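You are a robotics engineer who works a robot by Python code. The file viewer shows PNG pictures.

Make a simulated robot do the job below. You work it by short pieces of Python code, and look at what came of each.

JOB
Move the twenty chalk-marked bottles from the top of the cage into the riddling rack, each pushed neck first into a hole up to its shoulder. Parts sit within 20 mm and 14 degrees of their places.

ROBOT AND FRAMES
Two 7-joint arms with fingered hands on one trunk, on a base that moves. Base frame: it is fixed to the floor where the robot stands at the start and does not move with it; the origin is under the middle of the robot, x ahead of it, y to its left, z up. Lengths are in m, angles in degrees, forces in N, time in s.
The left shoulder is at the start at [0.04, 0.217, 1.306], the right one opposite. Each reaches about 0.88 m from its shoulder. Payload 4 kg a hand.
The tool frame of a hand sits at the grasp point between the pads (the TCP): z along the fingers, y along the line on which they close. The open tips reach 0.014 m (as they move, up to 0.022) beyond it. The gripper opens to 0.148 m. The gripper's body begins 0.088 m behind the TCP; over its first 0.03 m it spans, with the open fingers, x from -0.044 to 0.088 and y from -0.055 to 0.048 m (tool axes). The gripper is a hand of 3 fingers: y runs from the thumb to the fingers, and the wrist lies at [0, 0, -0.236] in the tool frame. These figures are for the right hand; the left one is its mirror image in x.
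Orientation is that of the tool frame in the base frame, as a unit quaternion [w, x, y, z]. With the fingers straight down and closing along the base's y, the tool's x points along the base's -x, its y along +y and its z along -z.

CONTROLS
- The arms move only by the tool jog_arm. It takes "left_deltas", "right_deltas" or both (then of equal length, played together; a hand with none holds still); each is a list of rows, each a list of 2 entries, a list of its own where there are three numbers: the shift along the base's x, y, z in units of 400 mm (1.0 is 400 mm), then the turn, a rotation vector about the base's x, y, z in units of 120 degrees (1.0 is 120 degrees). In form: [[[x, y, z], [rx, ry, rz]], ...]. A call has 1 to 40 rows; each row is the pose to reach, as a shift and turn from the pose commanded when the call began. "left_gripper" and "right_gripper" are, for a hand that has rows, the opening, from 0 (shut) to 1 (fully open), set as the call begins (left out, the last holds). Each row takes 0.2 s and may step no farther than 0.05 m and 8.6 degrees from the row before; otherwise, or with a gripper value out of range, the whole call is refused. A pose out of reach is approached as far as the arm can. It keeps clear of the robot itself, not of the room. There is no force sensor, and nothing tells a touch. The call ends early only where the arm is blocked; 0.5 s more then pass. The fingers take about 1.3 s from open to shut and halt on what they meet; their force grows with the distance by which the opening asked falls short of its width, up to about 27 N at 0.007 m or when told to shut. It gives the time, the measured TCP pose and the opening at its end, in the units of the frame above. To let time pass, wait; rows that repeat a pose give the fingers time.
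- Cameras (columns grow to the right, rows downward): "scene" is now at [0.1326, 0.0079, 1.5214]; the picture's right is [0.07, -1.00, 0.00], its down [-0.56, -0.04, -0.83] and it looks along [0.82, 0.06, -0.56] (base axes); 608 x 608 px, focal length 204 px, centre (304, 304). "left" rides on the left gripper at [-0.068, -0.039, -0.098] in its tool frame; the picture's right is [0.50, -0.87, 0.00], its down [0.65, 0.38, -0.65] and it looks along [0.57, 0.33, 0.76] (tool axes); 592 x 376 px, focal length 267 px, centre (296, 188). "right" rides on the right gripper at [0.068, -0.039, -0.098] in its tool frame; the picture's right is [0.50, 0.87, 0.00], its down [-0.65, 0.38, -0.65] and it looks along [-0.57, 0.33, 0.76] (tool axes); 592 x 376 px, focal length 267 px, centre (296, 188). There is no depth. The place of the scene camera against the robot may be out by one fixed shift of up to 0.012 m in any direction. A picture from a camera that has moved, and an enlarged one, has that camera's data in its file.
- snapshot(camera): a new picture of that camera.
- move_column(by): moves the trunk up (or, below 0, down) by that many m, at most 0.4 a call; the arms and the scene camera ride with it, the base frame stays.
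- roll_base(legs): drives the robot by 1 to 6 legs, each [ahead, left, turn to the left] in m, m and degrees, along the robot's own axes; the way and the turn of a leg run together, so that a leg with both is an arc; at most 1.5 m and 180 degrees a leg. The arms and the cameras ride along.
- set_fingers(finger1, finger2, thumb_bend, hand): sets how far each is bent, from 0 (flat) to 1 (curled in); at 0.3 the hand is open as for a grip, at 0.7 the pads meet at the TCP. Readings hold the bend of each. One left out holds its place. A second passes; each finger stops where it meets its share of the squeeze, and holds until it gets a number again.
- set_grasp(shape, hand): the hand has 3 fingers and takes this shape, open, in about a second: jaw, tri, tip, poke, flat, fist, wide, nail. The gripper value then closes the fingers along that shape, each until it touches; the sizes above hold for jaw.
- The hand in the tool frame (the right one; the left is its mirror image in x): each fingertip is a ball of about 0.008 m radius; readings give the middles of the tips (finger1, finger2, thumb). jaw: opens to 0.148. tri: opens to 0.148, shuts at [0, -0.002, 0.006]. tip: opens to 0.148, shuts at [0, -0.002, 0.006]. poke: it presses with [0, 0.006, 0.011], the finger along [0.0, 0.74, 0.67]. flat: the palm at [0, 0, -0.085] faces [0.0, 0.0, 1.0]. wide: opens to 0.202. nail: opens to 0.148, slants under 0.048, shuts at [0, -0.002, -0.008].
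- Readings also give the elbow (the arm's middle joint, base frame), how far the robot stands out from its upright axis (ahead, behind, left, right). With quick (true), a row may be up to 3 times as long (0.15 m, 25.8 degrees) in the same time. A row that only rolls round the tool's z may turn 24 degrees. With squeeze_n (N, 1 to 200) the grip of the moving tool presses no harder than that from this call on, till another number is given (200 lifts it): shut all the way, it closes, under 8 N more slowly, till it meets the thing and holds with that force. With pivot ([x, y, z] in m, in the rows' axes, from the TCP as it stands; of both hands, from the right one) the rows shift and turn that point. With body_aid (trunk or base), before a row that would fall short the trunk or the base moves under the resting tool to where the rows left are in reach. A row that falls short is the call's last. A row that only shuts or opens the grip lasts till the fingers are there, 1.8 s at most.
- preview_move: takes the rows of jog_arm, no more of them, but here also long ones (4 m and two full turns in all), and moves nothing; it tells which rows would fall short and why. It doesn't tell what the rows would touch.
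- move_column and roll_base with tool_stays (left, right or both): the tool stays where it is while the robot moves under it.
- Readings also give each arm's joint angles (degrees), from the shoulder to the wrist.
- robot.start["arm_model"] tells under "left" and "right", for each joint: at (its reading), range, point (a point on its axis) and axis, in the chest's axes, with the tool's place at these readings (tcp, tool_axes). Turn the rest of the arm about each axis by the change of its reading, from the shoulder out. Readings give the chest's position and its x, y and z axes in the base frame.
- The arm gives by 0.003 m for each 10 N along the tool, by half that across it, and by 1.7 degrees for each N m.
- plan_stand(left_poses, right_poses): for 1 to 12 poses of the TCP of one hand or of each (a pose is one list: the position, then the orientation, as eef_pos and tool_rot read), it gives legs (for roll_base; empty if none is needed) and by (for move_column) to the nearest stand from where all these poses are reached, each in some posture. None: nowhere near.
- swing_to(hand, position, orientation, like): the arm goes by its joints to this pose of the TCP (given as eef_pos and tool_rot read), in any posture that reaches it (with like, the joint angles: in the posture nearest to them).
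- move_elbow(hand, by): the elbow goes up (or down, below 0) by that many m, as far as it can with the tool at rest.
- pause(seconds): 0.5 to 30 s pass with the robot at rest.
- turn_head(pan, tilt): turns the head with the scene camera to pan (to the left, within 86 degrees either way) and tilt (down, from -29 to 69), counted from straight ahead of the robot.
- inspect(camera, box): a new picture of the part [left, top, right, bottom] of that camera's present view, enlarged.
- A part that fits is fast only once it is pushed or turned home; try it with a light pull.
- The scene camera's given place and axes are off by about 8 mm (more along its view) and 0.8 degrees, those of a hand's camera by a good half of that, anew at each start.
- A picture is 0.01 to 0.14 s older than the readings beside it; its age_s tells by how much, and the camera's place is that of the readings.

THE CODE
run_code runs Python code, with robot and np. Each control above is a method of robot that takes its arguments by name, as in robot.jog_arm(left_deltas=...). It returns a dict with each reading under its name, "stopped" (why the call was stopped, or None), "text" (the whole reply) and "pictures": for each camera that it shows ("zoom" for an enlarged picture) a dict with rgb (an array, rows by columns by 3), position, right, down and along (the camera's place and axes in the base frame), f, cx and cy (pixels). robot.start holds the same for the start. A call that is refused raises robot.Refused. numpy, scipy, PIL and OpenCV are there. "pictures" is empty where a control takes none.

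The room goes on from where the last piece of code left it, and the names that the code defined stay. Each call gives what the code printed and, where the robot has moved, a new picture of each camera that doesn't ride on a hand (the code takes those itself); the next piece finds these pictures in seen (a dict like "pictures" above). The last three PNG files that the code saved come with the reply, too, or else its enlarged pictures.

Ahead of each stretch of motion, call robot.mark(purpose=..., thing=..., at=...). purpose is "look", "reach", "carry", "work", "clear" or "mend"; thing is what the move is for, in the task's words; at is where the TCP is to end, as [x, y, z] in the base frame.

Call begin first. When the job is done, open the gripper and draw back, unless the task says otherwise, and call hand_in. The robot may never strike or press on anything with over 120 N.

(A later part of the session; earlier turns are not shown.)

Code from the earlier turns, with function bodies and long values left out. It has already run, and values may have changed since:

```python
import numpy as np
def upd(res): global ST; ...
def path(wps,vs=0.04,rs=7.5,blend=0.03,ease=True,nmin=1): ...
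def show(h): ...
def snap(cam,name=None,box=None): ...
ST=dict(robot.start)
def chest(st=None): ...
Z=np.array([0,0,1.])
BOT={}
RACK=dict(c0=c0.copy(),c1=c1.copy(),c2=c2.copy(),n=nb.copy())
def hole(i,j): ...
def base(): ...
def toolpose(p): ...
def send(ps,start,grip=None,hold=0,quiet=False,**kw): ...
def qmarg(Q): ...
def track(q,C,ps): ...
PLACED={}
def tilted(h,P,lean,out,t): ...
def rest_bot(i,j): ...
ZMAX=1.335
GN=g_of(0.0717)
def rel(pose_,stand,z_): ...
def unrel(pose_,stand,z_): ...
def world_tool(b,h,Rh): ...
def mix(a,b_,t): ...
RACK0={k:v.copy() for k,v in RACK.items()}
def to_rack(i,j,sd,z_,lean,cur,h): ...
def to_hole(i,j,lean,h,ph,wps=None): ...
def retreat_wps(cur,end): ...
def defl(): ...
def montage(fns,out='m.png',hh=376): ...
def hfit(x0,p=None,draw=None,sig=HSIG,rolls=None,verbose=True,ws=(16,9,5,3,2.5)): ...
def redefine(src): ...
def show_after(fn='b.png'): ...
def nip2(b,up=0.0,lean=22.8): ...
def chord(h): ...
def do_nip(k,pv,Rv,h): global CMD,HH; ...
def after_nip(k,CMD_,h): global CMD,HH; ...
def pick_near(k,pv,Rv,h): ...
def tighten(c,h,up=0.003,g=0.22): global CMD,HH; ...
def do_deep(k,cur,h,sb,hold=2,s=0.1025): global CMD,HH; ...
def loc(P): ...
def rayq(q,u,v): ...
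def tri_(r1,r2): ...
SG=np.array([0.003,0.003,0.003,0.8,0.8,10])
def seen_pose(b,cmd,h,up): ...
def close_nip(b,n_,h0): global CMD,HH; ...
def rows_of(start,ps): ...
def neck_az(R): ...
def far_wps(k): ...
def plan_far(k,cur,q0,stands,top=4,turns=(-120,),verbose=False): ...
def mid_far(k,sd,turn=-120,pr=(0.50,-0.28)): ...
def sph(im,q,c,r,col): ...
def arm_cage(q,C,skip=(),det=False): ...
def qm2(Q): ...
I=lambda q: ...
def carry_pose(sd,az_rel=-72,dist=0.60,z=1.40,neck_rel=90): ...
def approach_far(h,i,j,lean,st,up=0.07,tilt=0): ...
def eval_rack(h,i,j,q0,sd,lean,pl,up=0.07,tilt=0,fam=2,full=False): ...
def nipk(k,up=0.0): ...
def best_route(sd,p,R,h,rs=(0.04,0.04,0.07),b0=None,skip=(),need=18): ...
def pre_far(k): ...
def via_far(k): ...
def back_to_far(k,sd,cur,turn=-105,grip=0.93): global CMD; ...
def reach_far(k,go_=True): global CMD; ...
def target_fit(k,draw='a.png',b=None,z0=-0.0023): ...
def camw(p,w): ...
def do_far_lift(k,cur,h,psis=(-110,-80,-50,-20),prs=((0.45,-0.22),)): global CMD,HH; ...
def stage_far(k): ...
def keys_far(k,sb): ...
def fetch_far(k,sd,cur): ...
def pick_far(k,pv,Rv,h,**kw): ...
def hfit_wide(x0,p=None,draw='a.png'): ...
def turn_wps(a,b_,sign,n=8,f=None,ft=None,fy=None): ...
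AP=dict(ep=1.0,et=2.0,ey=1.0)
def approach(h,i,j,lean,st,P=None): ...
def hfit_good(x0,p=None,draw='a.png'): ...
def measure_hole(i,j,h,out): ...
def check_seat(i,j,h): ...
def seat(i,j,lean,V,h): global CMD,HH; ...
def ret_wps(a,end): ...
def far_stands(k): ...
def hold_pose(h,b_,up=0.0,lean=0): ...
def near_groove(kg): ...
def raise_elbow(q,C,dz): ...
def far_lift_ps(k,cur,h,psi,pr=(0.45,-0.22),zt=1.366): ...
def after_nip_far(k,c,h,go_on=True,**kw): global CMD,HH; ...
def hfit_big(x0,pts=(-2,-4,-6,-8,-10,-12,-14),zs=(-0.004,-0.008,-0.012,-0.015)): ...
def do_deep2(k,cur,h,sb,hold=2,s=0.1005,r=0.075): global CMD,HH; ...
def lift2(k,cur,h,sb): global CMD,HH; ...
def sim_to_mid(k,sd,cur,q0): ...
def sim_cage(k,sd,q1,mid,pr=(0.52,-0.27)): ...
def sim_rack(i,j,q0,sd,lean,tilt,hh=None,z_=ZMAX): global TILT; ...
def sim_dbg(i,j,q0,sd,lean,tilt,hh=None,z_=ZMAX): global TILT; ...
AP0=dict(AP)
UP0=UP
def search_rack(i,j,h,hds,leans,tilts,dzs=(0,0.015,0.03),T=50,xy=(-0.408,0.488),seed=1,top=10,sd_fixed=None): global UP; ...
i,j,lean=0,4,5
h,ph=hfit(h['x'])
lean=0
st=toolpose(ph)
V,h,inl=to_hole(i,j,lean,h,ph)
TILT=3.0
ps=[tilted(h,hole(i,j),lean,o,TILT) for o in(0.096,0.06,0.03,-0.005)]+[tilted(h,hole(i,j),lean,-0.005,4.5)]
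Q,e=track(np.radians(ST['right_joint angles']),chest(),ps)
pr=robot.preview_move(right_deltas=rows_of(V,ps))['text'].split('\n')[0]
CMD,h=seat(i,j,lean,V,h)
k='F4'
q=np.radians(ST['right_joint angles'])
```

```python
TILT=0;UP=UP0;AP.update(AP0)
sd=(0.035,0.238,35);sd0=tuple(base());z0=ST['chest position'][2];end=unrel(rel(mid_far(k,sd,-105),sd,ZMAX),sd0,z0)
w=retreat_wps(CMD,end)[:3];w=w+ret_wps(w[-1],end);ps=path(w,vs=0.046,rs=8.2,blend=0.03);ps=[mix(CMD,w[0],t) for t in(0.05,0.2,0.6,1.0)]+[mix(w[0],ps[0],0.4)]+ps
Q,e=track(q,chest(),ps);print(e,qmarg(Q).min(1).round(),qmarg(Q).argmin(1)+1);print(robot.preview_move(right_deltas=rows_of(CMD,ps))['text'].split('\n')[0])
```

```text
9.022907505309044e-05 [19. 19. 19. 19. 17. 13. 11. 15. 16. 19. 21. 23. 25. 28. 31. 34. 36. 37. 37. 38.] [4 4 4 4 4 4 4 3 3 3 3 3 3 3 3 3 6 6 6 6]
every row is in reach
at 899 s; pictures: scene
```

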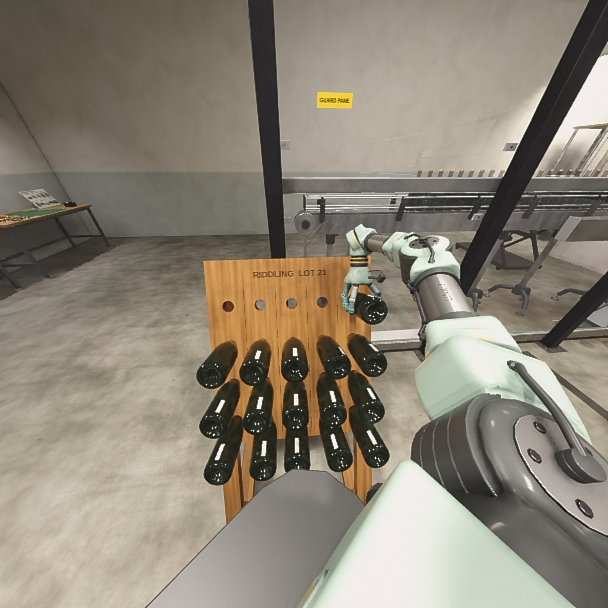

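```python
pv,Rv,h=fetch_far(k,sd,CMD)
montage(['a.png','b.png'])
```

```text
rows 20 e 0.0001 margin 11.0 {'board': 43, 'hbody': 274, 'placed': 53} [[-0.34, 0.24, 49.0], [0.04, 0.24, 35.0]] {'floor': 20, 'front': 54, 'side': 43, 'low': 50, 'top': 21}
t 905.5 p [-0.5444  1.0497  1.3401] err mm [-0.5  4.1 -0.2] deg [-0.2  0.4 -0.1] J [ 125   35 -105   78 -109  127   45] elbow z 1.5053 w 0.1374 bend [0.33, 0.33, 0.33] tips [[68, 38, 7], [-68, 38, 5], [0, -77, 6]]
drive [[-0.27, -0.082, -79.305], [0.279, -0.252, -13.995]] -> [ 0.0371  0.2377 36.    ] err [ 0.0021 -0.0003  1.    ] dt 6.6
right t 912.1 p [0.6033 0.348  1.3403] q [0.002, -0.626, 0.78, 0.003] w 0.1374 bend [0.33, 0.33, 0.33] J [125.3, 35.6, -104.6, 78.5, -108.7, 127.1, 45.5] elbow [0.5179, 0.0862, 1.5069] base [0.0371, 0.2377, 36.0] chest z 1.3306
  rest (0, 4) depth 86.5 yaw 0.5 sag 6.5 roll -7 [10, 10, 4, 4, 10, 7, 20]
rows 14 e 0.0002 margin [31. 59. 19. 23. 51. 36. 73.] reach 0.618 (20, 'front') {'front': 219, 'side': 169, 'low': 50, 'top': 15} | every row is in reach | expect [127, 45, -119, 45, -99, 122, -99]
t 915.5 p [0.7594 0.208  1.3539] err mm [1.5 0.2 1.4] deg [ 0.3  0.  -0.2] J [ 128   46 -119   46 -100  123  -98] elbow z 1.49 w 0.1374 bend [0.33, 0.33, 0.33] tips [[67, 39, 6], [-68, 38, 5], [0, -77, 6]]
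  elbow [0.5207, 0.0256, 1.49]
in hand s 0.1056 y -0.0022 z 0.0820 yaw 0.17 pitch 0.24 roll -15.5 cap [-0.2094 -0.0016  0.0829] inl [10, 7, 7, 19, 26, 8]
  hand seen - given mm [ 0.2  3.6 -2.8] used [ 0.3  3.6 -2.6] deg [-0.    0.01 -0.1 ]
at 915 s; pictures: scene, m.png
```

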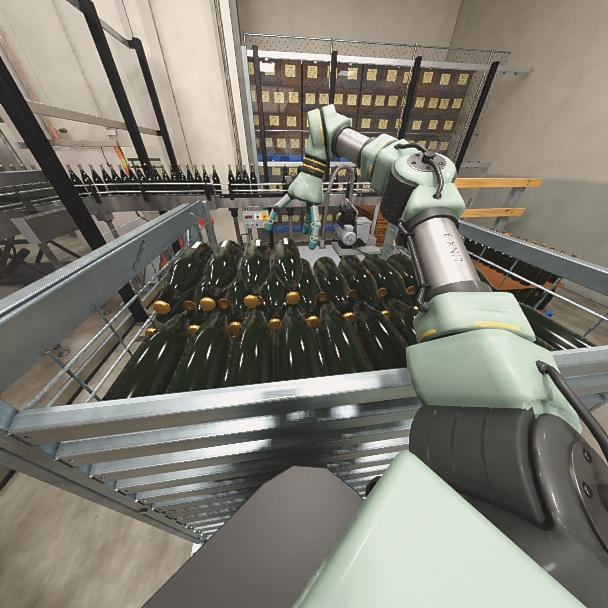

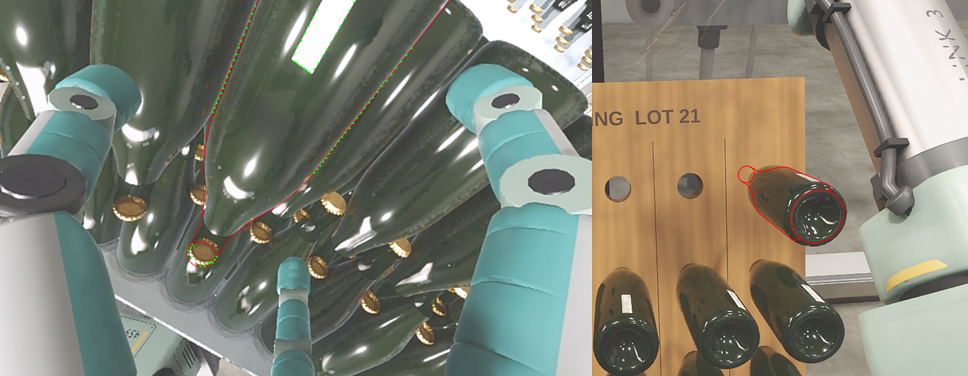

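```python
c,h=do_nip(k,pv,Rv,h);print(ST['right_elbow'],defl(),chord(h),ST['right_fingertips'])
```

```text
t 917.4 p [0.7627 0.2147 1.265 ] err mm [ 1.  -1.3  5.6] deg [-0.2 -0.5 -0.2] J [ 118   57 -109   62  -94  104  -83] elbow z 1.4255 w 0.1277 bend [0.35, 0.36, 0.36] tips [[63, 37, 6], [-62, 35, 6], [0, -71, 6]]
in hand s 0.1032 y -0.0205 z 0.0017 yaw -0.07 pitch -0.41 roll -20.5 cap [-0.2118 -0.0207  0.0002] inl [6, 5, 7, 17, 24, 11]
  close1 918.8 [0.49, 0.38, 0.37] [1.8, -0.4]
  close2 920.0 [0.58, 0.51, 0.4] [13.2, 5.4] [0.0042 0.0074 0.0047]
in hand s 0.1019 y -0.0204 z 0.0003 yaw 0.34 pitch 0.08 roll -20.0 cap [-0.2131 -0.0191  0.0006] inl [8, 6, 7, 16, 24, 11]
  chord mm -5.0
[0.5326, -0.0258, 1.4272] [13.2, 5.4] -0.004965697848600251 [[0.0209, 0.0273, 0.0042], [-0.0356, 0.0268, 0.0074], [0.0003, -0.0698, 0.0047]]
at 920 s; pictures: scene, a.png
```

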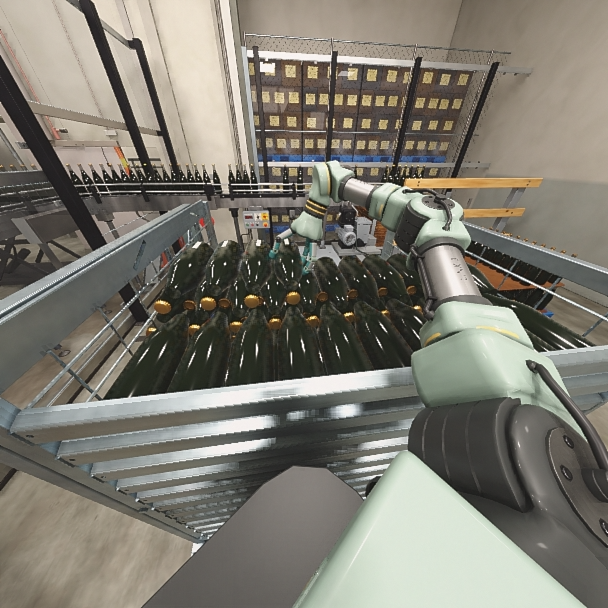

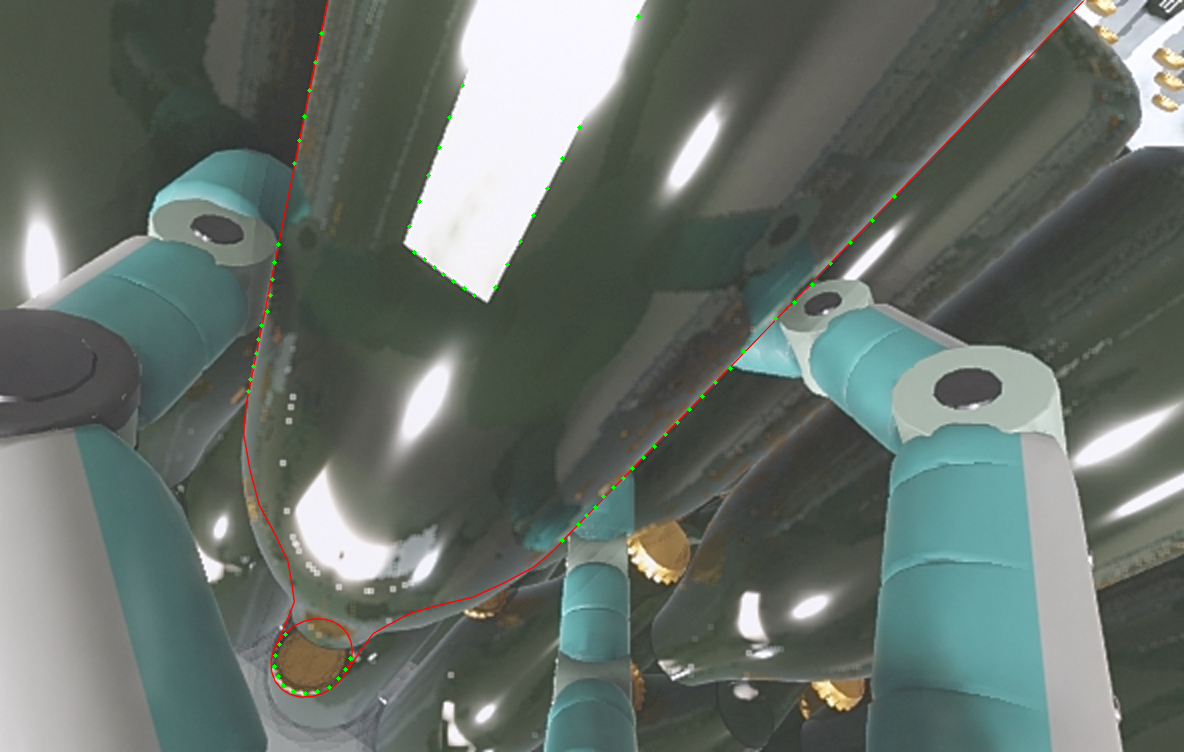

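```python
b=BOT[k];robot.mark(purpose='mend',thing='uneven fingertip grip on the chalk-marked bottle',at=c[0].tolist())
c2=(c[0]+b['ax']*0.001,c[1])
res=send([c2],c,grip=GN);CMD=c=c2
h0,p=hfit(h['x'],sig=SG)
c,h=close_nip(b,c,h0);print(ST['right_fingertips'])
```

```text
t 920.8 p [0.762  0.2122 1.2632] err mm [ 1.3 -3.3  2.3] deg [-0.1 -0.3 -0.1] J [ 118   56 -110   62  -95  105  -84] elbow z 1.4318 w 0.0874 bend [0.55, 0.5, 0.39] tips [[26, 29, 4], [-35, 28, 6], [0, -74, 5]]
in hand s 0.1018 y -0.0225 z 0.0003 yaw 0.12 pitch -0.06 roll -20.0 cap [-0.2132 -0.0221  0.0001] inl [7, 6, 7, 16, 23, 11]
  close1 924.5 [0.55, 0.53, 0.4] [6.2, 6.0]
  close2 925.7 [0.56, 0.53, 0.4] [7.6, 5.0] [0.0043 0.0051 0.004 ]
in hand s 0.1002 y -0.0232 z -0.0011 yaw -0.39 pitch -0.07 roll -19.3 cap [-0.2148 -0.0247 -0.0013] inl [7, 6, 7, 12, 23, 10]
  chord mm -5.4
[[0.0264, 0.024, 0.0043], [-0.0319, 0.0242, 0.0051], [-0.0001, -0.0737, 0.004]]
at 926 s; pictures: scene, a.png
```

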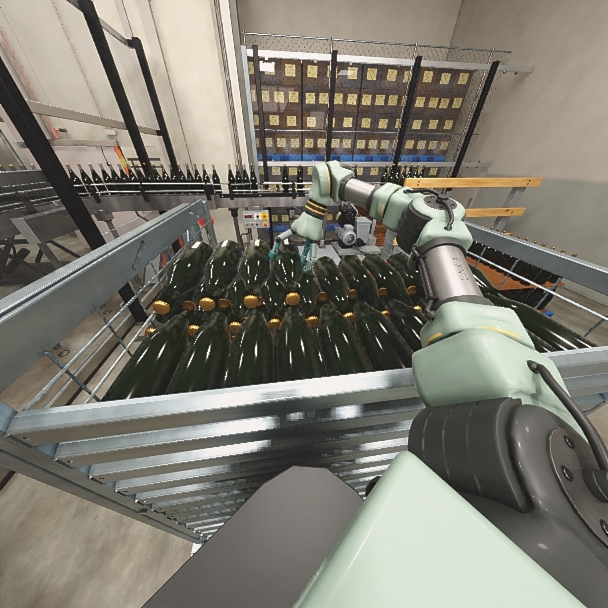

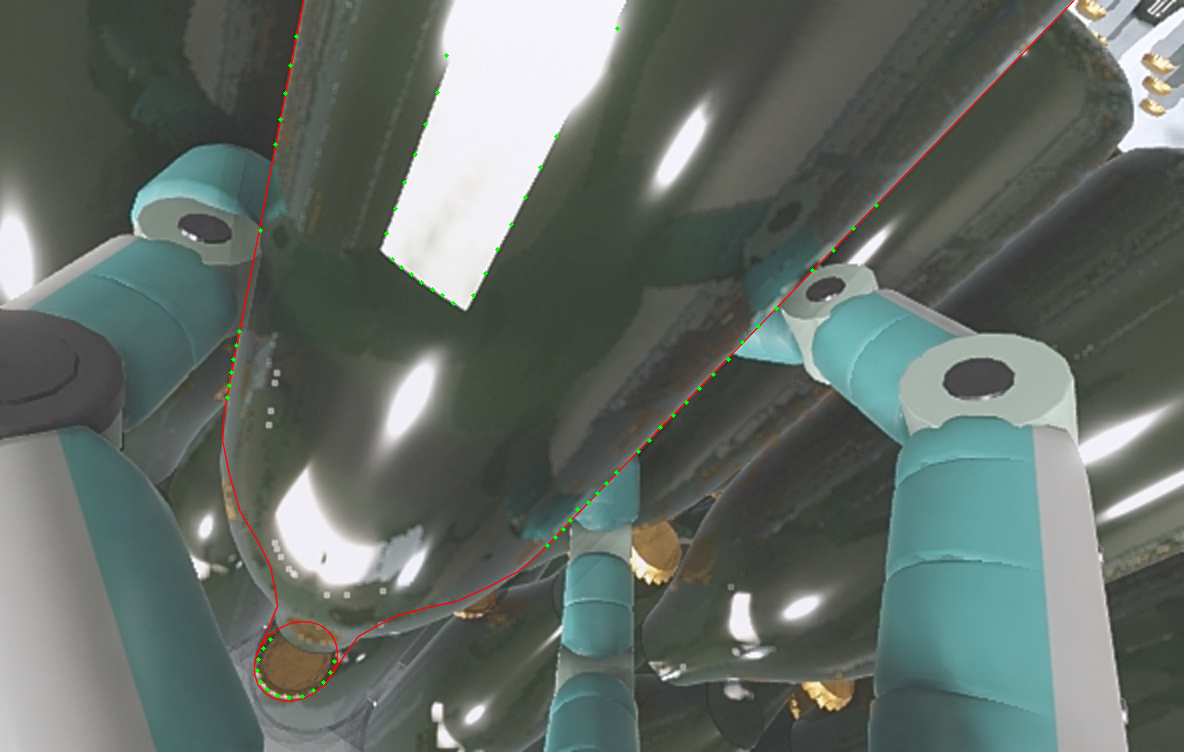

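```python
robot.mark(purpose='carry',thing='chalk-marked bottle, into the free groove for a deeper grip',at=(c[0]+Z*0.03).tolist())
st=world_tool(b,h,c[1]);print((st[0]-c[0]).round(4),toolpose(snap('right'))[0]-c[0])
c2=(c[0]+Z*0.007+np.array([0,-0.0015,0]),c[1])
res=send([mix(c,c2,0.4),c2,c2],c,grip=0.27);CMD=c=c2
h,p=hfit(h['x'],draw='a.png',sig=SG);HH=h;print(defl(),chord(h),ST['right_fingertips'])
```

```text
[ 0.0039 -0.0004  0.0007] [-0.     -0.0036 -0.0003]
t 926.9 p [0.7612 0.2112 1.2645] err mm [ 0.5 -2.8 -4.4] deg [-0.9 -0.3  0.1] J [ 119   56 -110   62  -96  106  -84] elbow z 1.4322 w 0.0824 bend [0.57, 0.52, 0.4] tips [[24, 26, 3], [-34, 23, 6], [0, -72, 4]]
in hand s 0.0990 y -0.0229 z -0.0005 yaw -1.87 pitch 0.40 roll -19.4 cap [-0.2159 -0.03    0.001 ] inl [9, 6, 7, 11, 23, 11]
[10.3, 2.9] -0.004710497590101509 [[0.0237, 0.0256, 0.0034], [-0.0343, 0.0231, 0.0061], [-0.0001, -0.0719, 0.0037]]
at 927 s; pictures: scene, a.png
```

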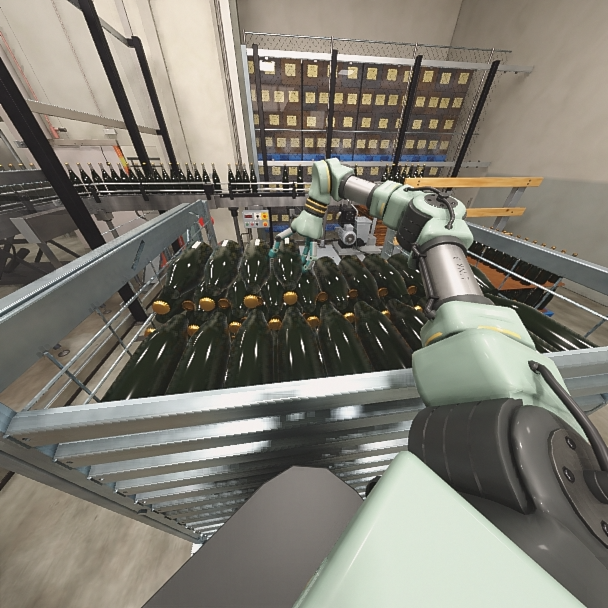

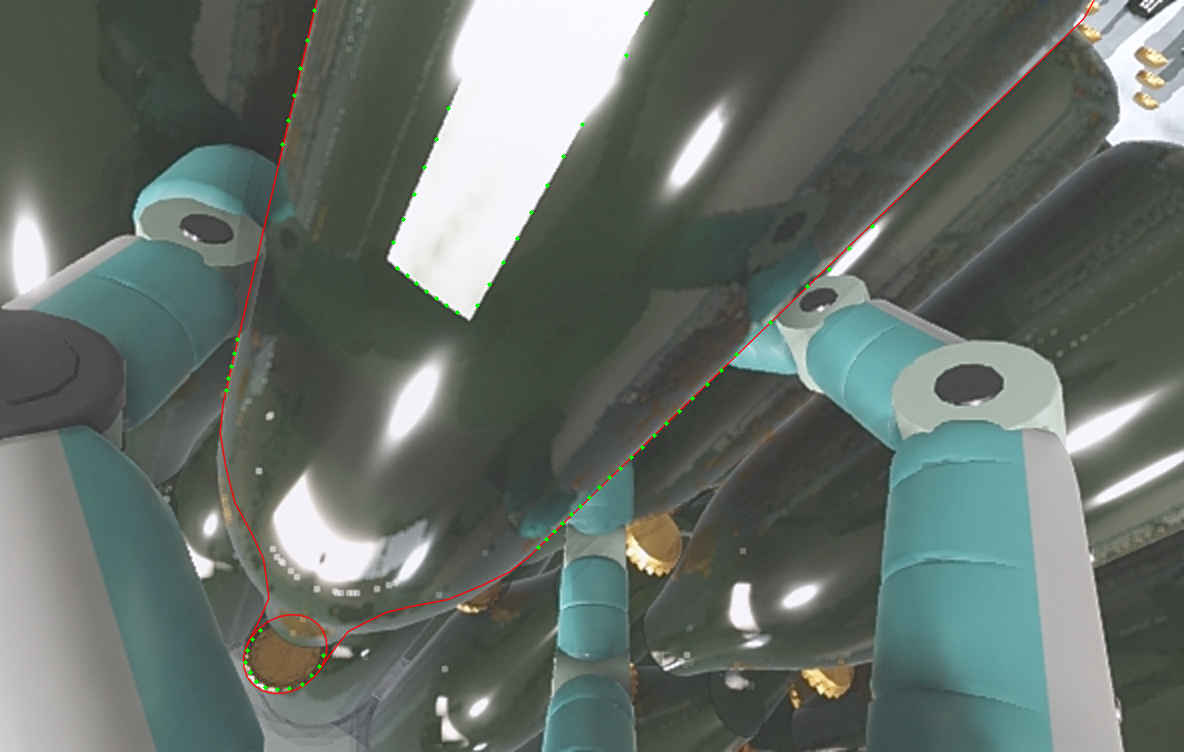

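```python
robot.mark(purpose='mend',thing='uneven fingertip grip on the chalk-marked bottle',at=(c[0]-Z*0.004).tolist())
c2=(c[0]-Z*0.004+np.array([0,0.003,0])+b['ax']*0.004,c[1])
res=send([mix(c,c2,0.6),c2,c2,c2,c2,c2],c,grip=GN);CMD=c=c2
h,p=hfit(np.array([0.103,-0.021,0.002,0,0,h['x'][5]]),sig=np.array([0.004,0.003,0.003,0.8,0.8,10]),draw='a.png');HH=h
print(toolpose(p)[0]-c[0],ST['right_fingertips'])
```

```text
t 928.8 p [0.757  0.211  1.2698] err mm [ 0.3 -5.9  4.9] deg [ 0.5 -0.2 -0.1] J [ 119   57 -109   63  -95  105  -83] elbow z 1.4286 w 0.1323 bend [0.35, 0.35, 0.33] tips [[62, 36, 6], [-62, 36, 6], [0, -79, 5]]
in hand s 0.1026 y -0.0205 z 0.0058 yaw 0.05 pitch 0.11 roll -26.7 cap [-0.2124 -0.0203  0.0062] inl [9, 7, 7, 20, 23, 10]
[-0.0015 -0.0057  0.003 ] [[0.0618, 0.0359, 0.0058], [-0.0624, 0.0357, 0.0065], [0.0003, -0.0788, 0.0051]]
at 929 s; pictures: scene, a.png
```

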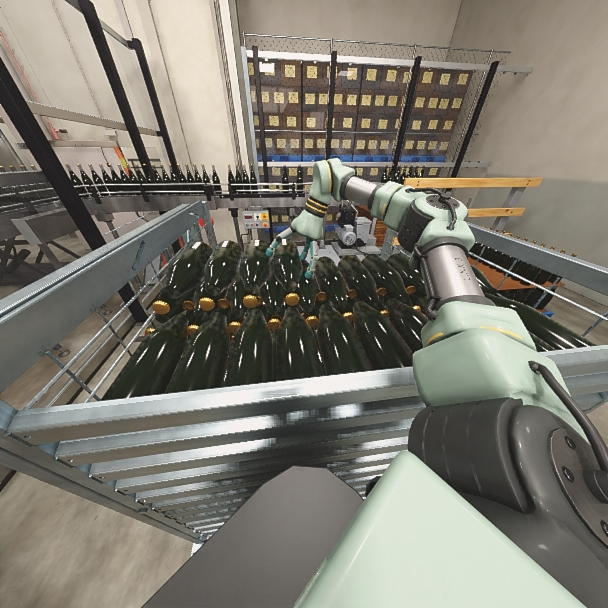

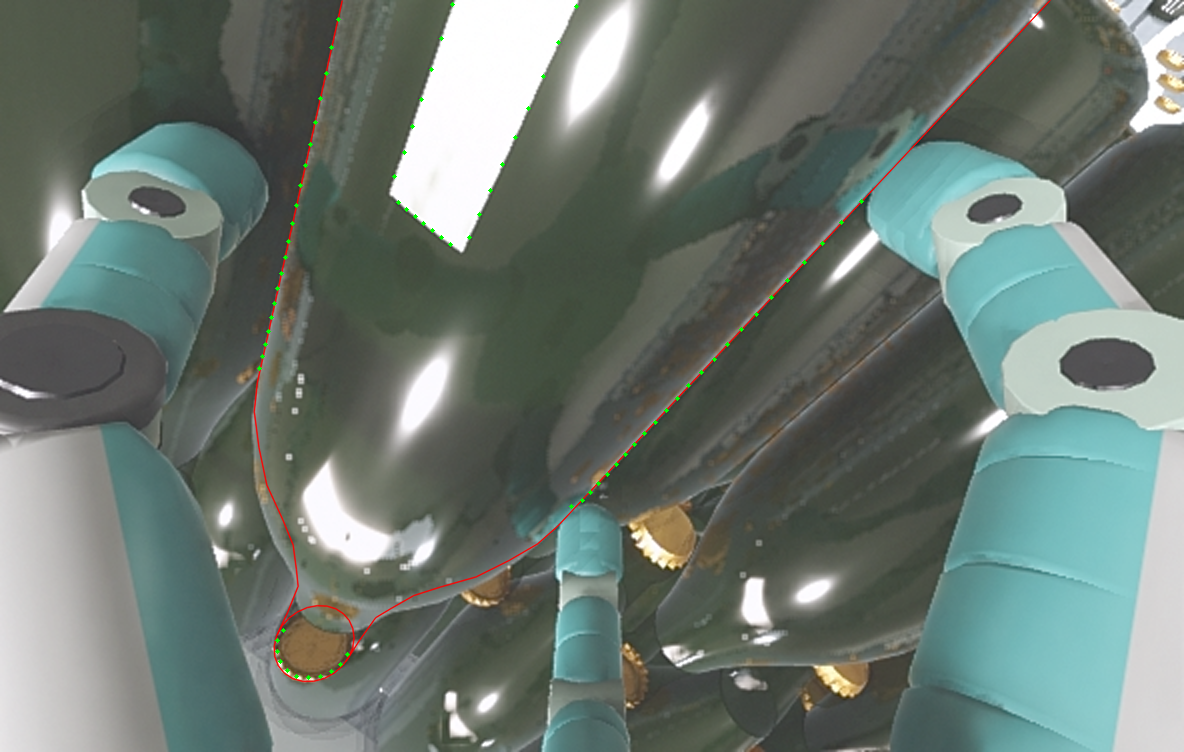

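```python
n_=(c[0]+np.array([0,-0.001,-0.0015]),c[1])
res=send([n_,n_,n_,n_],c,grip=0.36,quiet=True);CMD=n_;print('close1',ST['clock'],ST['right_bend'],defl())
res=send([n_]*3,n_,grip=0.28,quiet=True);print('close2',ST['clock'],ST['right_bend'],defl(),ST['right_fingertips'])
c=n_;h,p=hfit(h['x']-np.array([0,0,0.004,0,0,0]),draw='a.png',sig=SG);HH=h;print(chord(h),toolpose(p)[0]-c[0],ST['right_bend'],defl())
```

```text
close1 930.2 [0.54, 0.53, 0.41] [9.1, 8.9]
close2 931.0 [0.56, 0.55, 0.41] [11.0, 9.4] [[0.0247, 0.027, 0.0036], [-0.0274, 0.0267, 0.0046], [0.0, -0.0703, 0.0039]]
in hand s 0.1020 y -0.0203 z 0.0021 yaw 0.06 pitch 0.09 roll -25.9 cap [-0.213  -0.0201  0.0024] inl [9, 7, 7, 15, 23, 10]
-0.001915464457055136 [-0.0018 -0.0025  0.0018] [0.56, 0.55, 0.41] [11.0, 9.4]
at 931 s; pictures: scene, a.png
```

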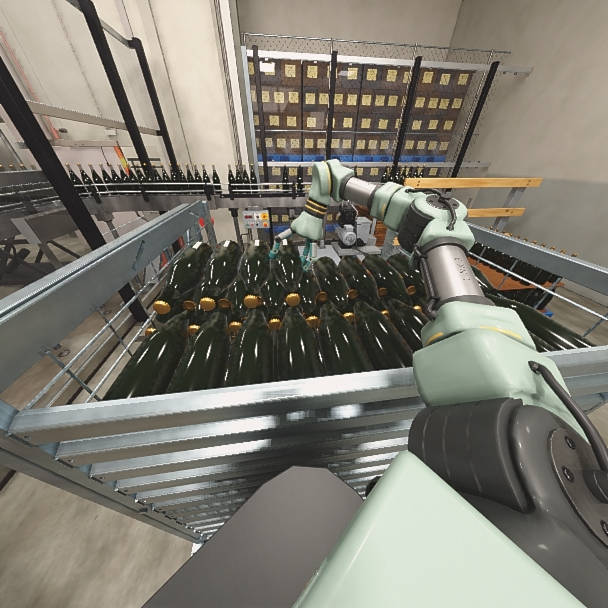

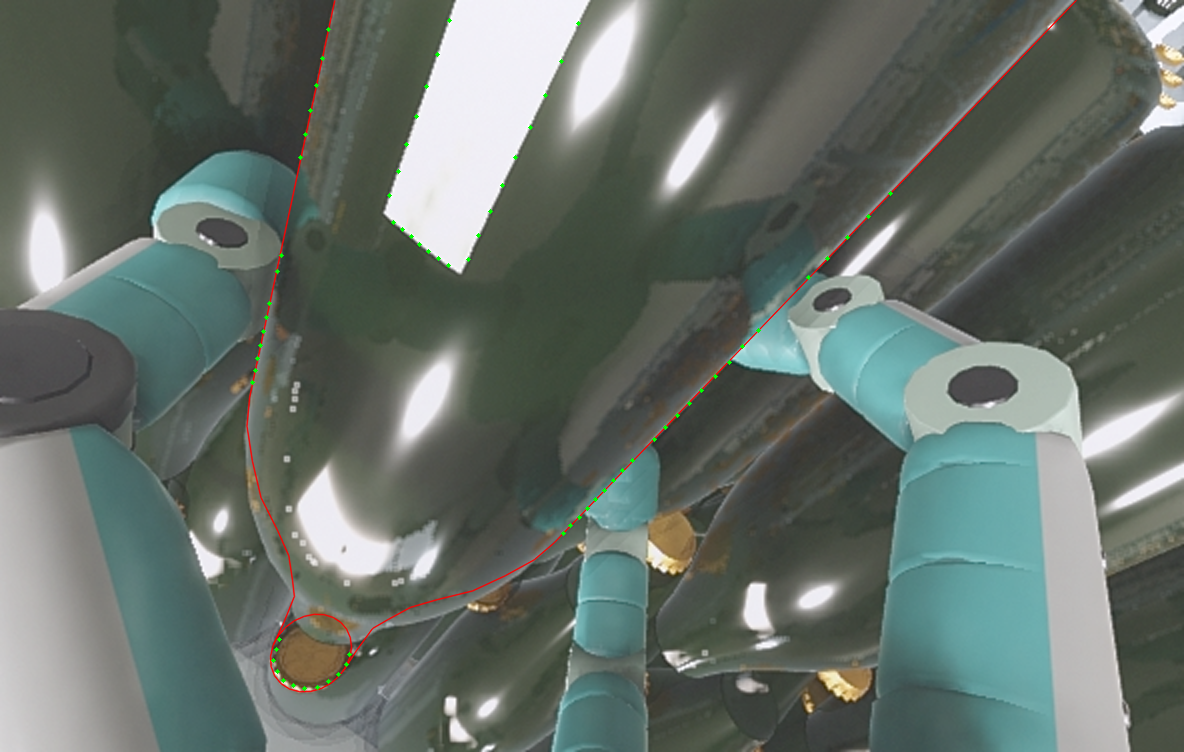

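```python
CMD,h=after_nip_far(k,c,h,go_on=False)
```

```text
rows 11 {'front': 348, 'side': 314, 'low': 34, 'top': 18, 'b_top': 22, 'b_side': 331, 'b_rail': 191} margin 24.0
t 933.8 p [0.7374 0.1293 1.2996] err mm [-7.4 -3.4 -2.2] deg [-0.6 -0.2  0.2] J [ 132   57 -122   65 -108  122  -94] elbow z 1.4654 w 0.0804 bend [0.56, 0.55, 0.41] tips [[23, 28, 3], [-25, 28, 4], [0, -68, 6]]
in hand s 0.1018 y -0.0187 z 0.0044 yaw -0.02 pitch -0.53 roll -26.4 cap [-0.2132 -0.0188  0.0025] inl [9, 7, 7, 16, 21, 12]
t 934.9 p [0.7378 0.1185 1.2726] err mm [-7.5 -1.8  2. ] deg [ 0.1 -0.3  0.1] J [ 130   61 -121   69 -109  118  -90] elbow z 1.4471 w 0.0801 bend [0.57, 0.56, 0.41] tips [[22, 28, 3], [-25, 28, 4], [0, -68, 6]]
in hand s 0.1018 y -0.0189 z 0.0040 yaw -0.24 pitch 0.08 roll -26.4 cap [-0.2132 -0.0197  0.0043] inl [9, 7, 7, 18, 24, 12]
  staged off mm [-0.1 -1.2 -3.1] ax [-0.     0.005  0.   ]
t 937.3 p [0.7392 0.1188 1.2579] err mm [-7.6 -2.4 -0.8] deg [-0.2 -0.3  0.1] J [ 129   58 -124   70 -112  119  -89] elbow z 1.4556 w 0.1351 bend [0.34, 0.34, 0.33] tips [[65, 38, 6], [-65, 39, 6], [0, -75, 6]]
in hand s 0.1003 y -0.0195 z -0.0137 yaw 0.09 pitch 0.19 roll -18.3 cap [-0.2146 -0.0192 -0.013 ] inl [11, 9, 7, 17, 26, 8]
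  close1 938.8 [0.52, 0.52, 0.4] [6.1, 5.8]
  close2 939.6 [0.56, 0.56, 0.42] [12.1, 12.2]
t 941.4 p [0.6996 0.1178 1.3289] err mm [-6.2 -2.3 -1.8] deg [-0.7 -0.1  0.2] J [ 141   56 -128   75 -115  130  -92] elbow z 1.4903 w 0.0789 bend [0.56, 0.56, 0.43] tips [[24, 28, 4], [-23, 28, 4], [0, -67, 5]]
in hand s 0.1010 y -0.0165 z -0.0163 yaw 0.04 pitch -0.10 roll -17.5 cap [-0.214  -0.0164 -0.0167] inl [10, 7, 7, 17, 18, 9]
at 941 s; pictures: scene, a.png
```

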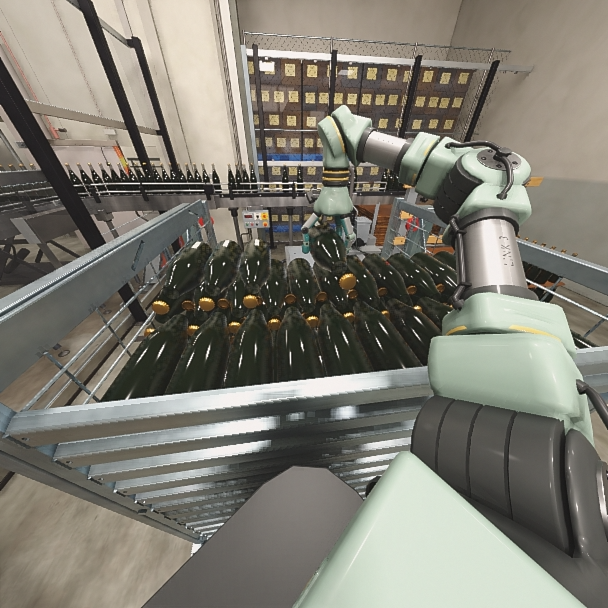

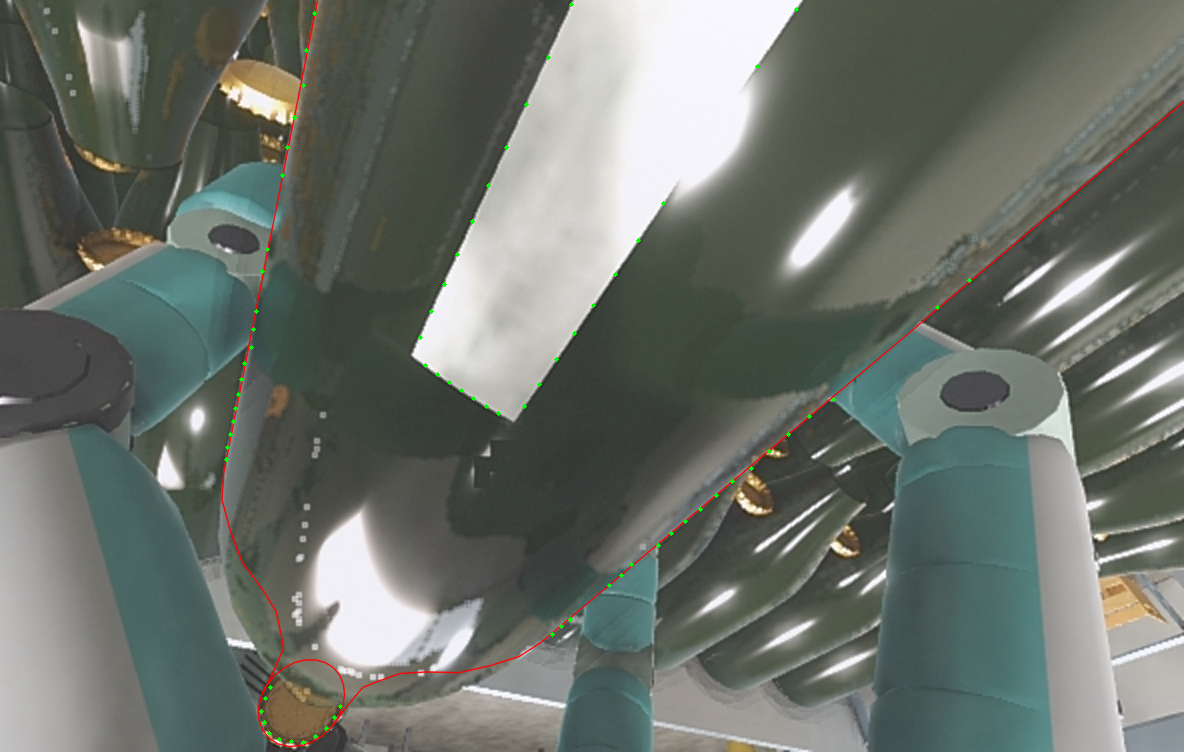

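```python
CMD,h=do_far_lift(k,CMD,h)
RACK.update({k_:v.copy() for k_,v in RACK0.items()})
for t in PLACED: PLACED[t]=rest_bot(*t)
o=search_rack(0,3,h,(122,150),(-24,4),(2.0,3.0),dzs=(0,0.03),xy=(-0.408,0.486),T=60)
```

```text
psi -105 (0.52, -0.27) rows 17 e 0.0001 m 19 {'front': 251, 'side': 206, 'low': 50, 'top': 37, 'b_top': 31, 'b_side': 67, 'b_rail': 153} self 0.070 arm 32 True
t 945.6 p [0.6091 0.3237 1.3654] err mm [-7.3 -1.2 -0.6] deg [-0.3  0.5  0.2] J [ 125   38 -100   77 -118  139   37] elbow z 1.5049 w 0.0781 bend [0.56, 0.57, 0.43] tips [[24, 28, 4], [-21, 28, 4], [0, -66, 4]]
in hand s 0.1008 y -0.0166 z -0.0163 yaw -0.02 pitch -0.12 roll -17.2 cap [-0.2142 -0.0167 -0.0167] inl [12, 9, 7, 19, 18, 11]
698
(26, 6, 0.0, 135, -17, 3.0, {'ep': 0.49, 'et': 2.43, 'ey': 1.4}, 0.0, [93, 71, -100, 53, -101, 122, 77], 71, 16)
(25, 6, 0.0, 134, -8, 3.0, {'ep': 0.57, 'et': 2.09, 'ey': 0.84}, 0.0, [92, 65, -99, 52, -112, 129, 75], 68, 18)
(26, 4, 0.0, 135, -23, 2.0, {'ep': 0.46, 'et': 1.94, 'ey': 0.99}, 0.003, [91, 73, -98, 53, -95, 119, 78], 69, 12)
(24, 6, 0.0, 136, -18, 3.0, {'ep': 0.47, 'et': 2.34, 'ey': 1.68}, 0.009, [94, 73, -103, 54, -98, 120, 78], 68, 15)
(24, 6, 0.0, 133, -21, 3.0, {'ep': 0.56, 'et': 1.55, 'ey': 1.32}, 0.011, [90, 69, -96, 51, -98, 121, 77], 66, 13)
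(24, 6, 0.0, 134, -23, 3.0, {'ep': 0.59, 'et': 1.45, 'ey': 0.73}, 0.007, [88, 71, -93, 52, -97, 120, 78], 66, 12)
(23, 4, 0.0, 133, -13, 2.0, {'ep': 0.7, 'et': 2.48, 'ey': 1.75}, 0.002, [91, 66, -98, 51, -107, 126, 76], 69, 18)
(23, 6, 0.0, 132, -14, 3.0, {'ep': 0.74, 'et': 2.43, 'ey': 0.89}, 0.027, [90, 64, -96, 50, -108, 126, 75], 67, 18)
(23, 6, 0.0, 134, -15, 2.0, {'ep': 0.49, 'et': 1.85, 'ey': 1.93}, 0.002, [92, 68, -100, 52, -103, 124, 77], 65, 18)
(23, 6, 0.0, 137, -16, 3.0, {'ep': 0.5, 'et': 2.42, 'ey': 1.51}, 0.01, [96, 73, -104, 55, -100, 121, 78], 68, 17)
at 946 s; pictures: scene, a.png
```

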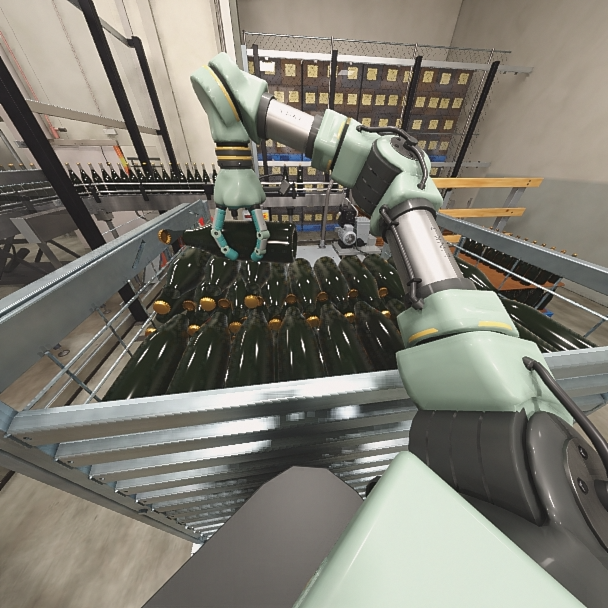

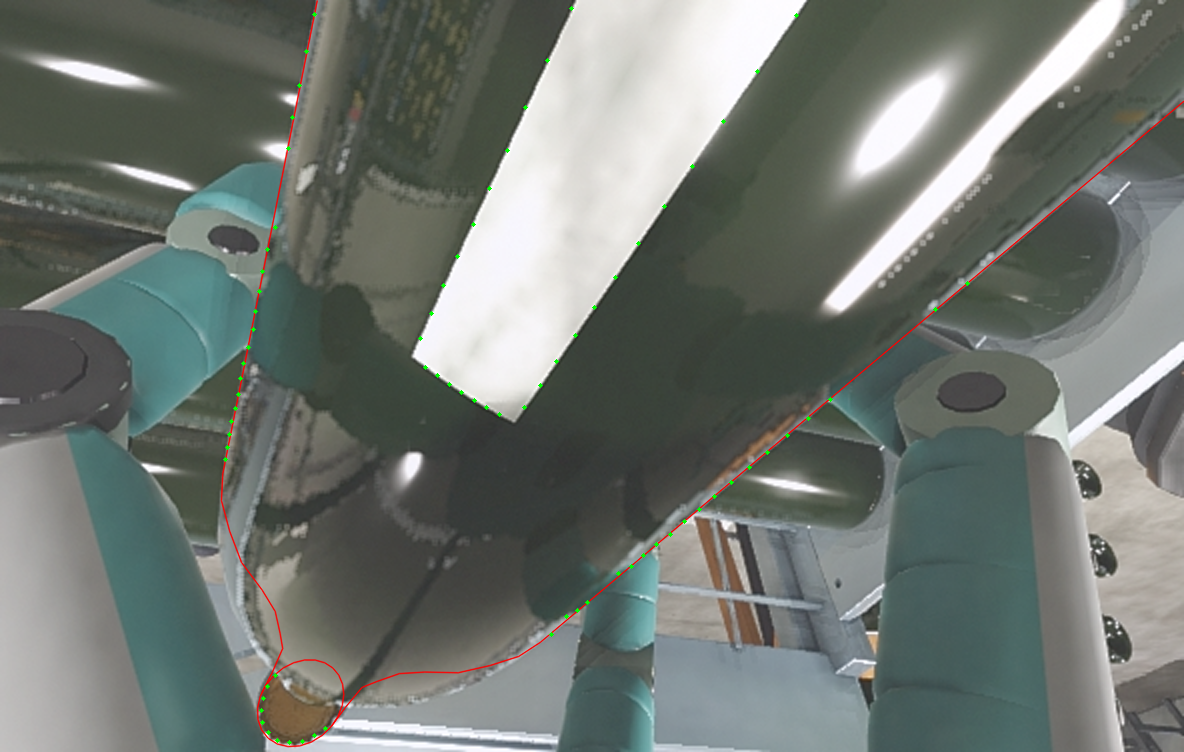

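```python
i,j,lean=0,3,-8;TILT=3.0;UP=0.006;AP.update(ep=0.57,et=2.1,ey=0.9)
h,ph=to_rack(i,j,(-0.408,0.486,134),ZMAX,lean,CMD,h)
V,h,inl=to_hole(i,j,lean,h,ph)
```

```text
route [[-0.4, 0.27, 36.1], [-0.41, 0.49, 134.0]] {'floor': 21, 'front': 75, 'side': 55, 'low': 50, 'top': 48, 'b_top': 48, 'b_side': 25, 'b_rail': 61}
drive [[-0.331, 0.288, 0.0], [0.237, 0.03, 97.9]] -> [ -0.403    0.4892 132.5   ] err [ 0.005   0.0032 -1.5   ] dt 7.4
in hand s 0.1000 y -0.0170 z -0.0153 yaw 0.03 pitch -0.10 roll -16.6 cap [-0.215  -0.0169 -0.0157] inl [12, 10, 7, 17, 18, 11]
  rack refit: holes 4 rms 0.12 moved mm [ 1.  -1.8 -2. ] rot [-0.05 -0.01 -0.06]
  rows 14 e 0.0002 margin 25.0 {'board': 176, 'hbody': 242, 'bbody': 189, 'barm': 71, 'bboard': 21, 'placed': 28}
t 956.5 p [-0.3179  1.0775  1.1601] err mm [3.1 1.5 0.1] deg [ 0.3 -0.   0. ] J [  97   77  -92   86 -111  133   98] elbow z 1.3429 w 0.077 bend [0.57, 0.57, 0.43] tips [[21, 29, 2], [-22, 27, 4], [0, -66, 4]]
in hand s 0.0997 y -0.0169 z -0.0160 yaw -0.67 pitch 0.70 roll -17.1 cap [-0.2152 -0.0194 -0.0133] inl [12, 10, 7, 18, 15, 11]
  rack refit: holes 3 rms 0.12 moved mm [ 0.6 -0.2 -0.1] rot [-0.    0.   -0.04]
scene fit shift mm [-1.3  1.4  1.2] along view 0.1 rot [-0.06 -0.02 -0.  ] inl [10, 9, 14]
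  cap off [ 0.3  4.8 22.2  0.5  2.4] by readings [ 1.5  3.3 22.9]
at 957 s; pictures: scene, a.png, b.png
```

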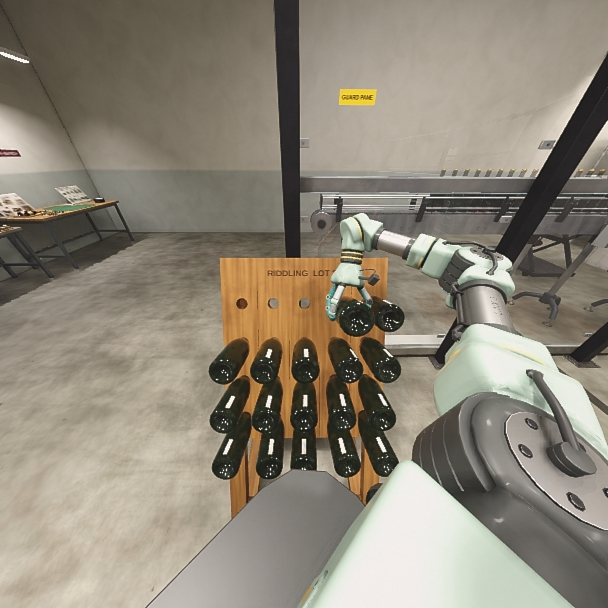

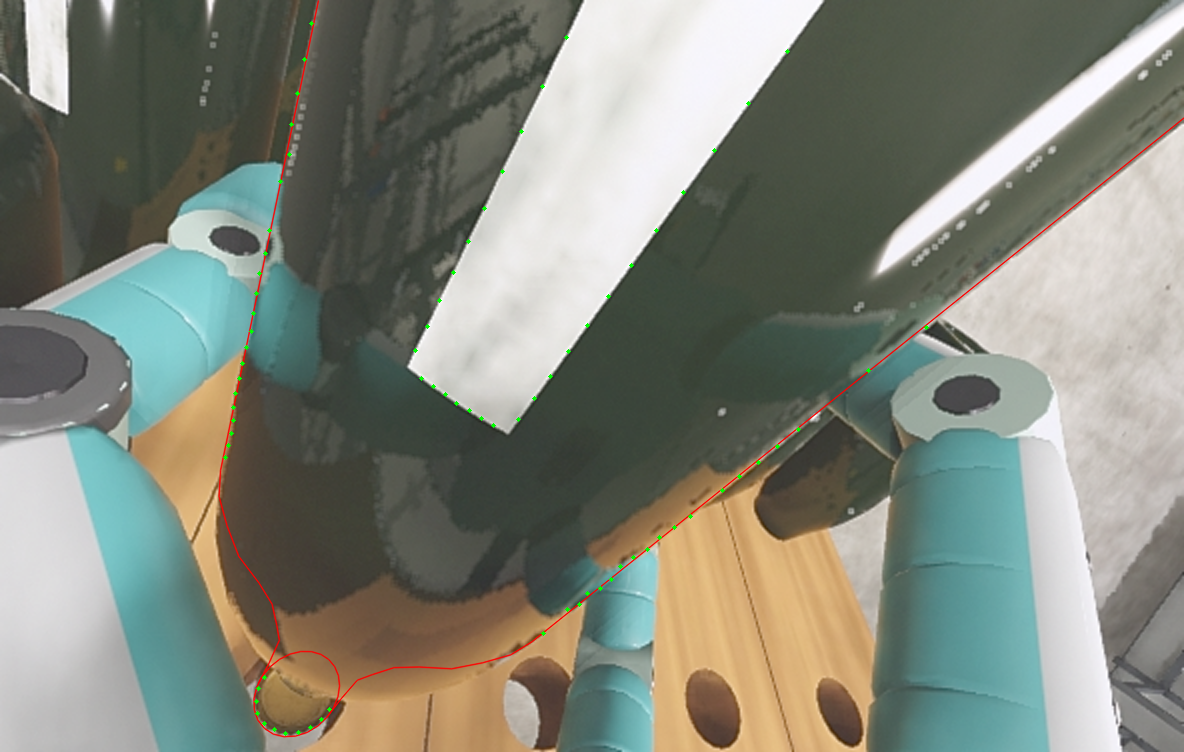

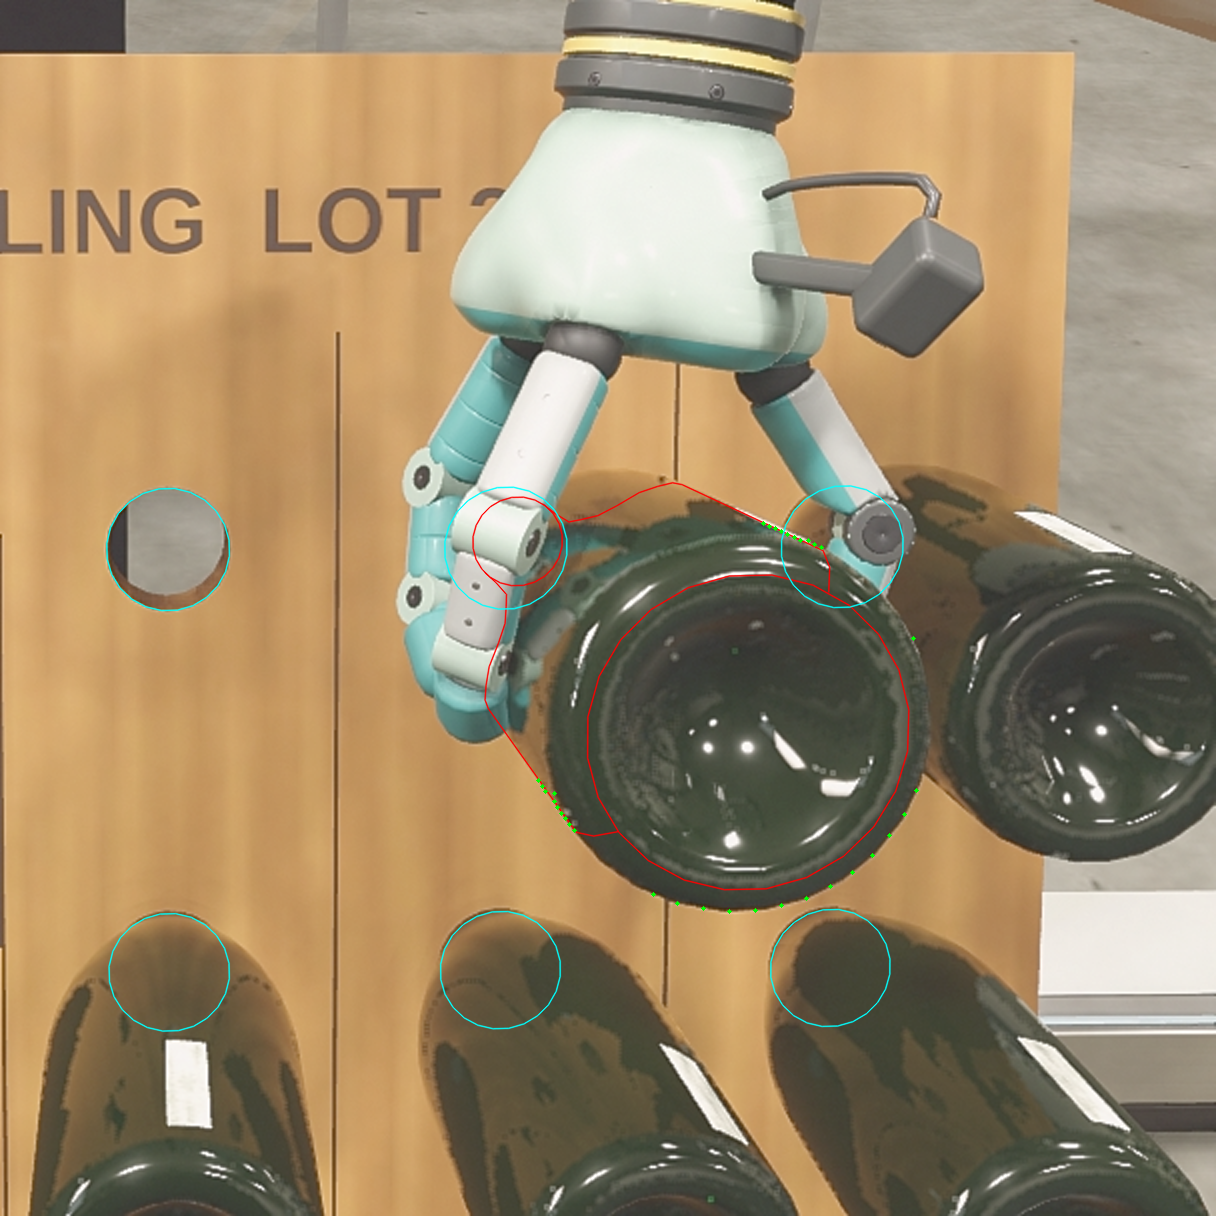

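```python
TILT=2.5
CMD,h=seat(i,j,lean,V,h)
montage(['a.png','b.png'])
k='F3';q=np.radians(ST['right_joint angles'])
for t in plan_far(k,CMD,q,[(x,y,hd_) for x in(0.015,0.03,0.045) for y in(0.2,0.24) for hd_ in(34,38,42,46,50)],8,turns=(-105,)): print(t)
```

```text
t 959.3 p [-0.3201  1.172   1.0993] err mm [ 0.2 -1.4  4.7] deg [-0.3 -0.3 -1. ] J [  91   63  -97   52 -113  130   77] elbow z 1.3319 w 0.0764 bend [0.57, 0.58, 0.43] tips [[21, 29, 2], [-20, 28, 4], [0, -66, 4]]
in hand s 0.1013 y -0.0170 z -0.0162 yaw 0.27 pitch 0.75 roll -17.2 cap [-0.2137 -0.0159 -0.0134] inl [12, 10, 7, 19, 17, 0]
scene fit shift mm [0.3 0.7 0.2] along view 0.5 rot [-0.01  0.    0.01] inl [10, 5, 20]
  seated: cap off [ -0.9   8.5 -87.1   0.1   4.4]
(15.5, 21, 6, (0.015, 0.24, 46), -105, 14, 0.615, [115, 61, -104, 62, -100, 104, -76])
(15.3, 18, 4, (0.015, 0.24, 42), -105, 18, 0.625, [111, 54, -101, 58, -99, 104, -78])
(14.8, 20, 4, (0.03, 0.24, 38), -105, 16, 0.623, [109, 50, -98, 59, -99, 103, -76])
(14.3, 20, 4, (0.015, 0.2, 46), -105, 14, 0.623, [112, 56, -101, 59, -100, 103, -74])
(13.4, 21, 6, (0.015, 0.2, 50), -105, 10, 0.613, [115, 63, -104, 63, -101, 104, -73])
(13.0, 21, 6, (0.03, 0.24, 42), -105, 11, 0.612, [112, 57, -100, 64, -100, 103, -74])
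(12.8, 21, 6, (0.03, 0.2, 42), -105, 11, 0.621, [110, 51, -98, 60, -100, 102, -72])
(12.4, 20, 6, (0.045, 0.24, 34), -105, 13, 0.621, [108, 45, -96, 60, -99, 103, -74])
at 962 s; pictures: scene, m.png
```

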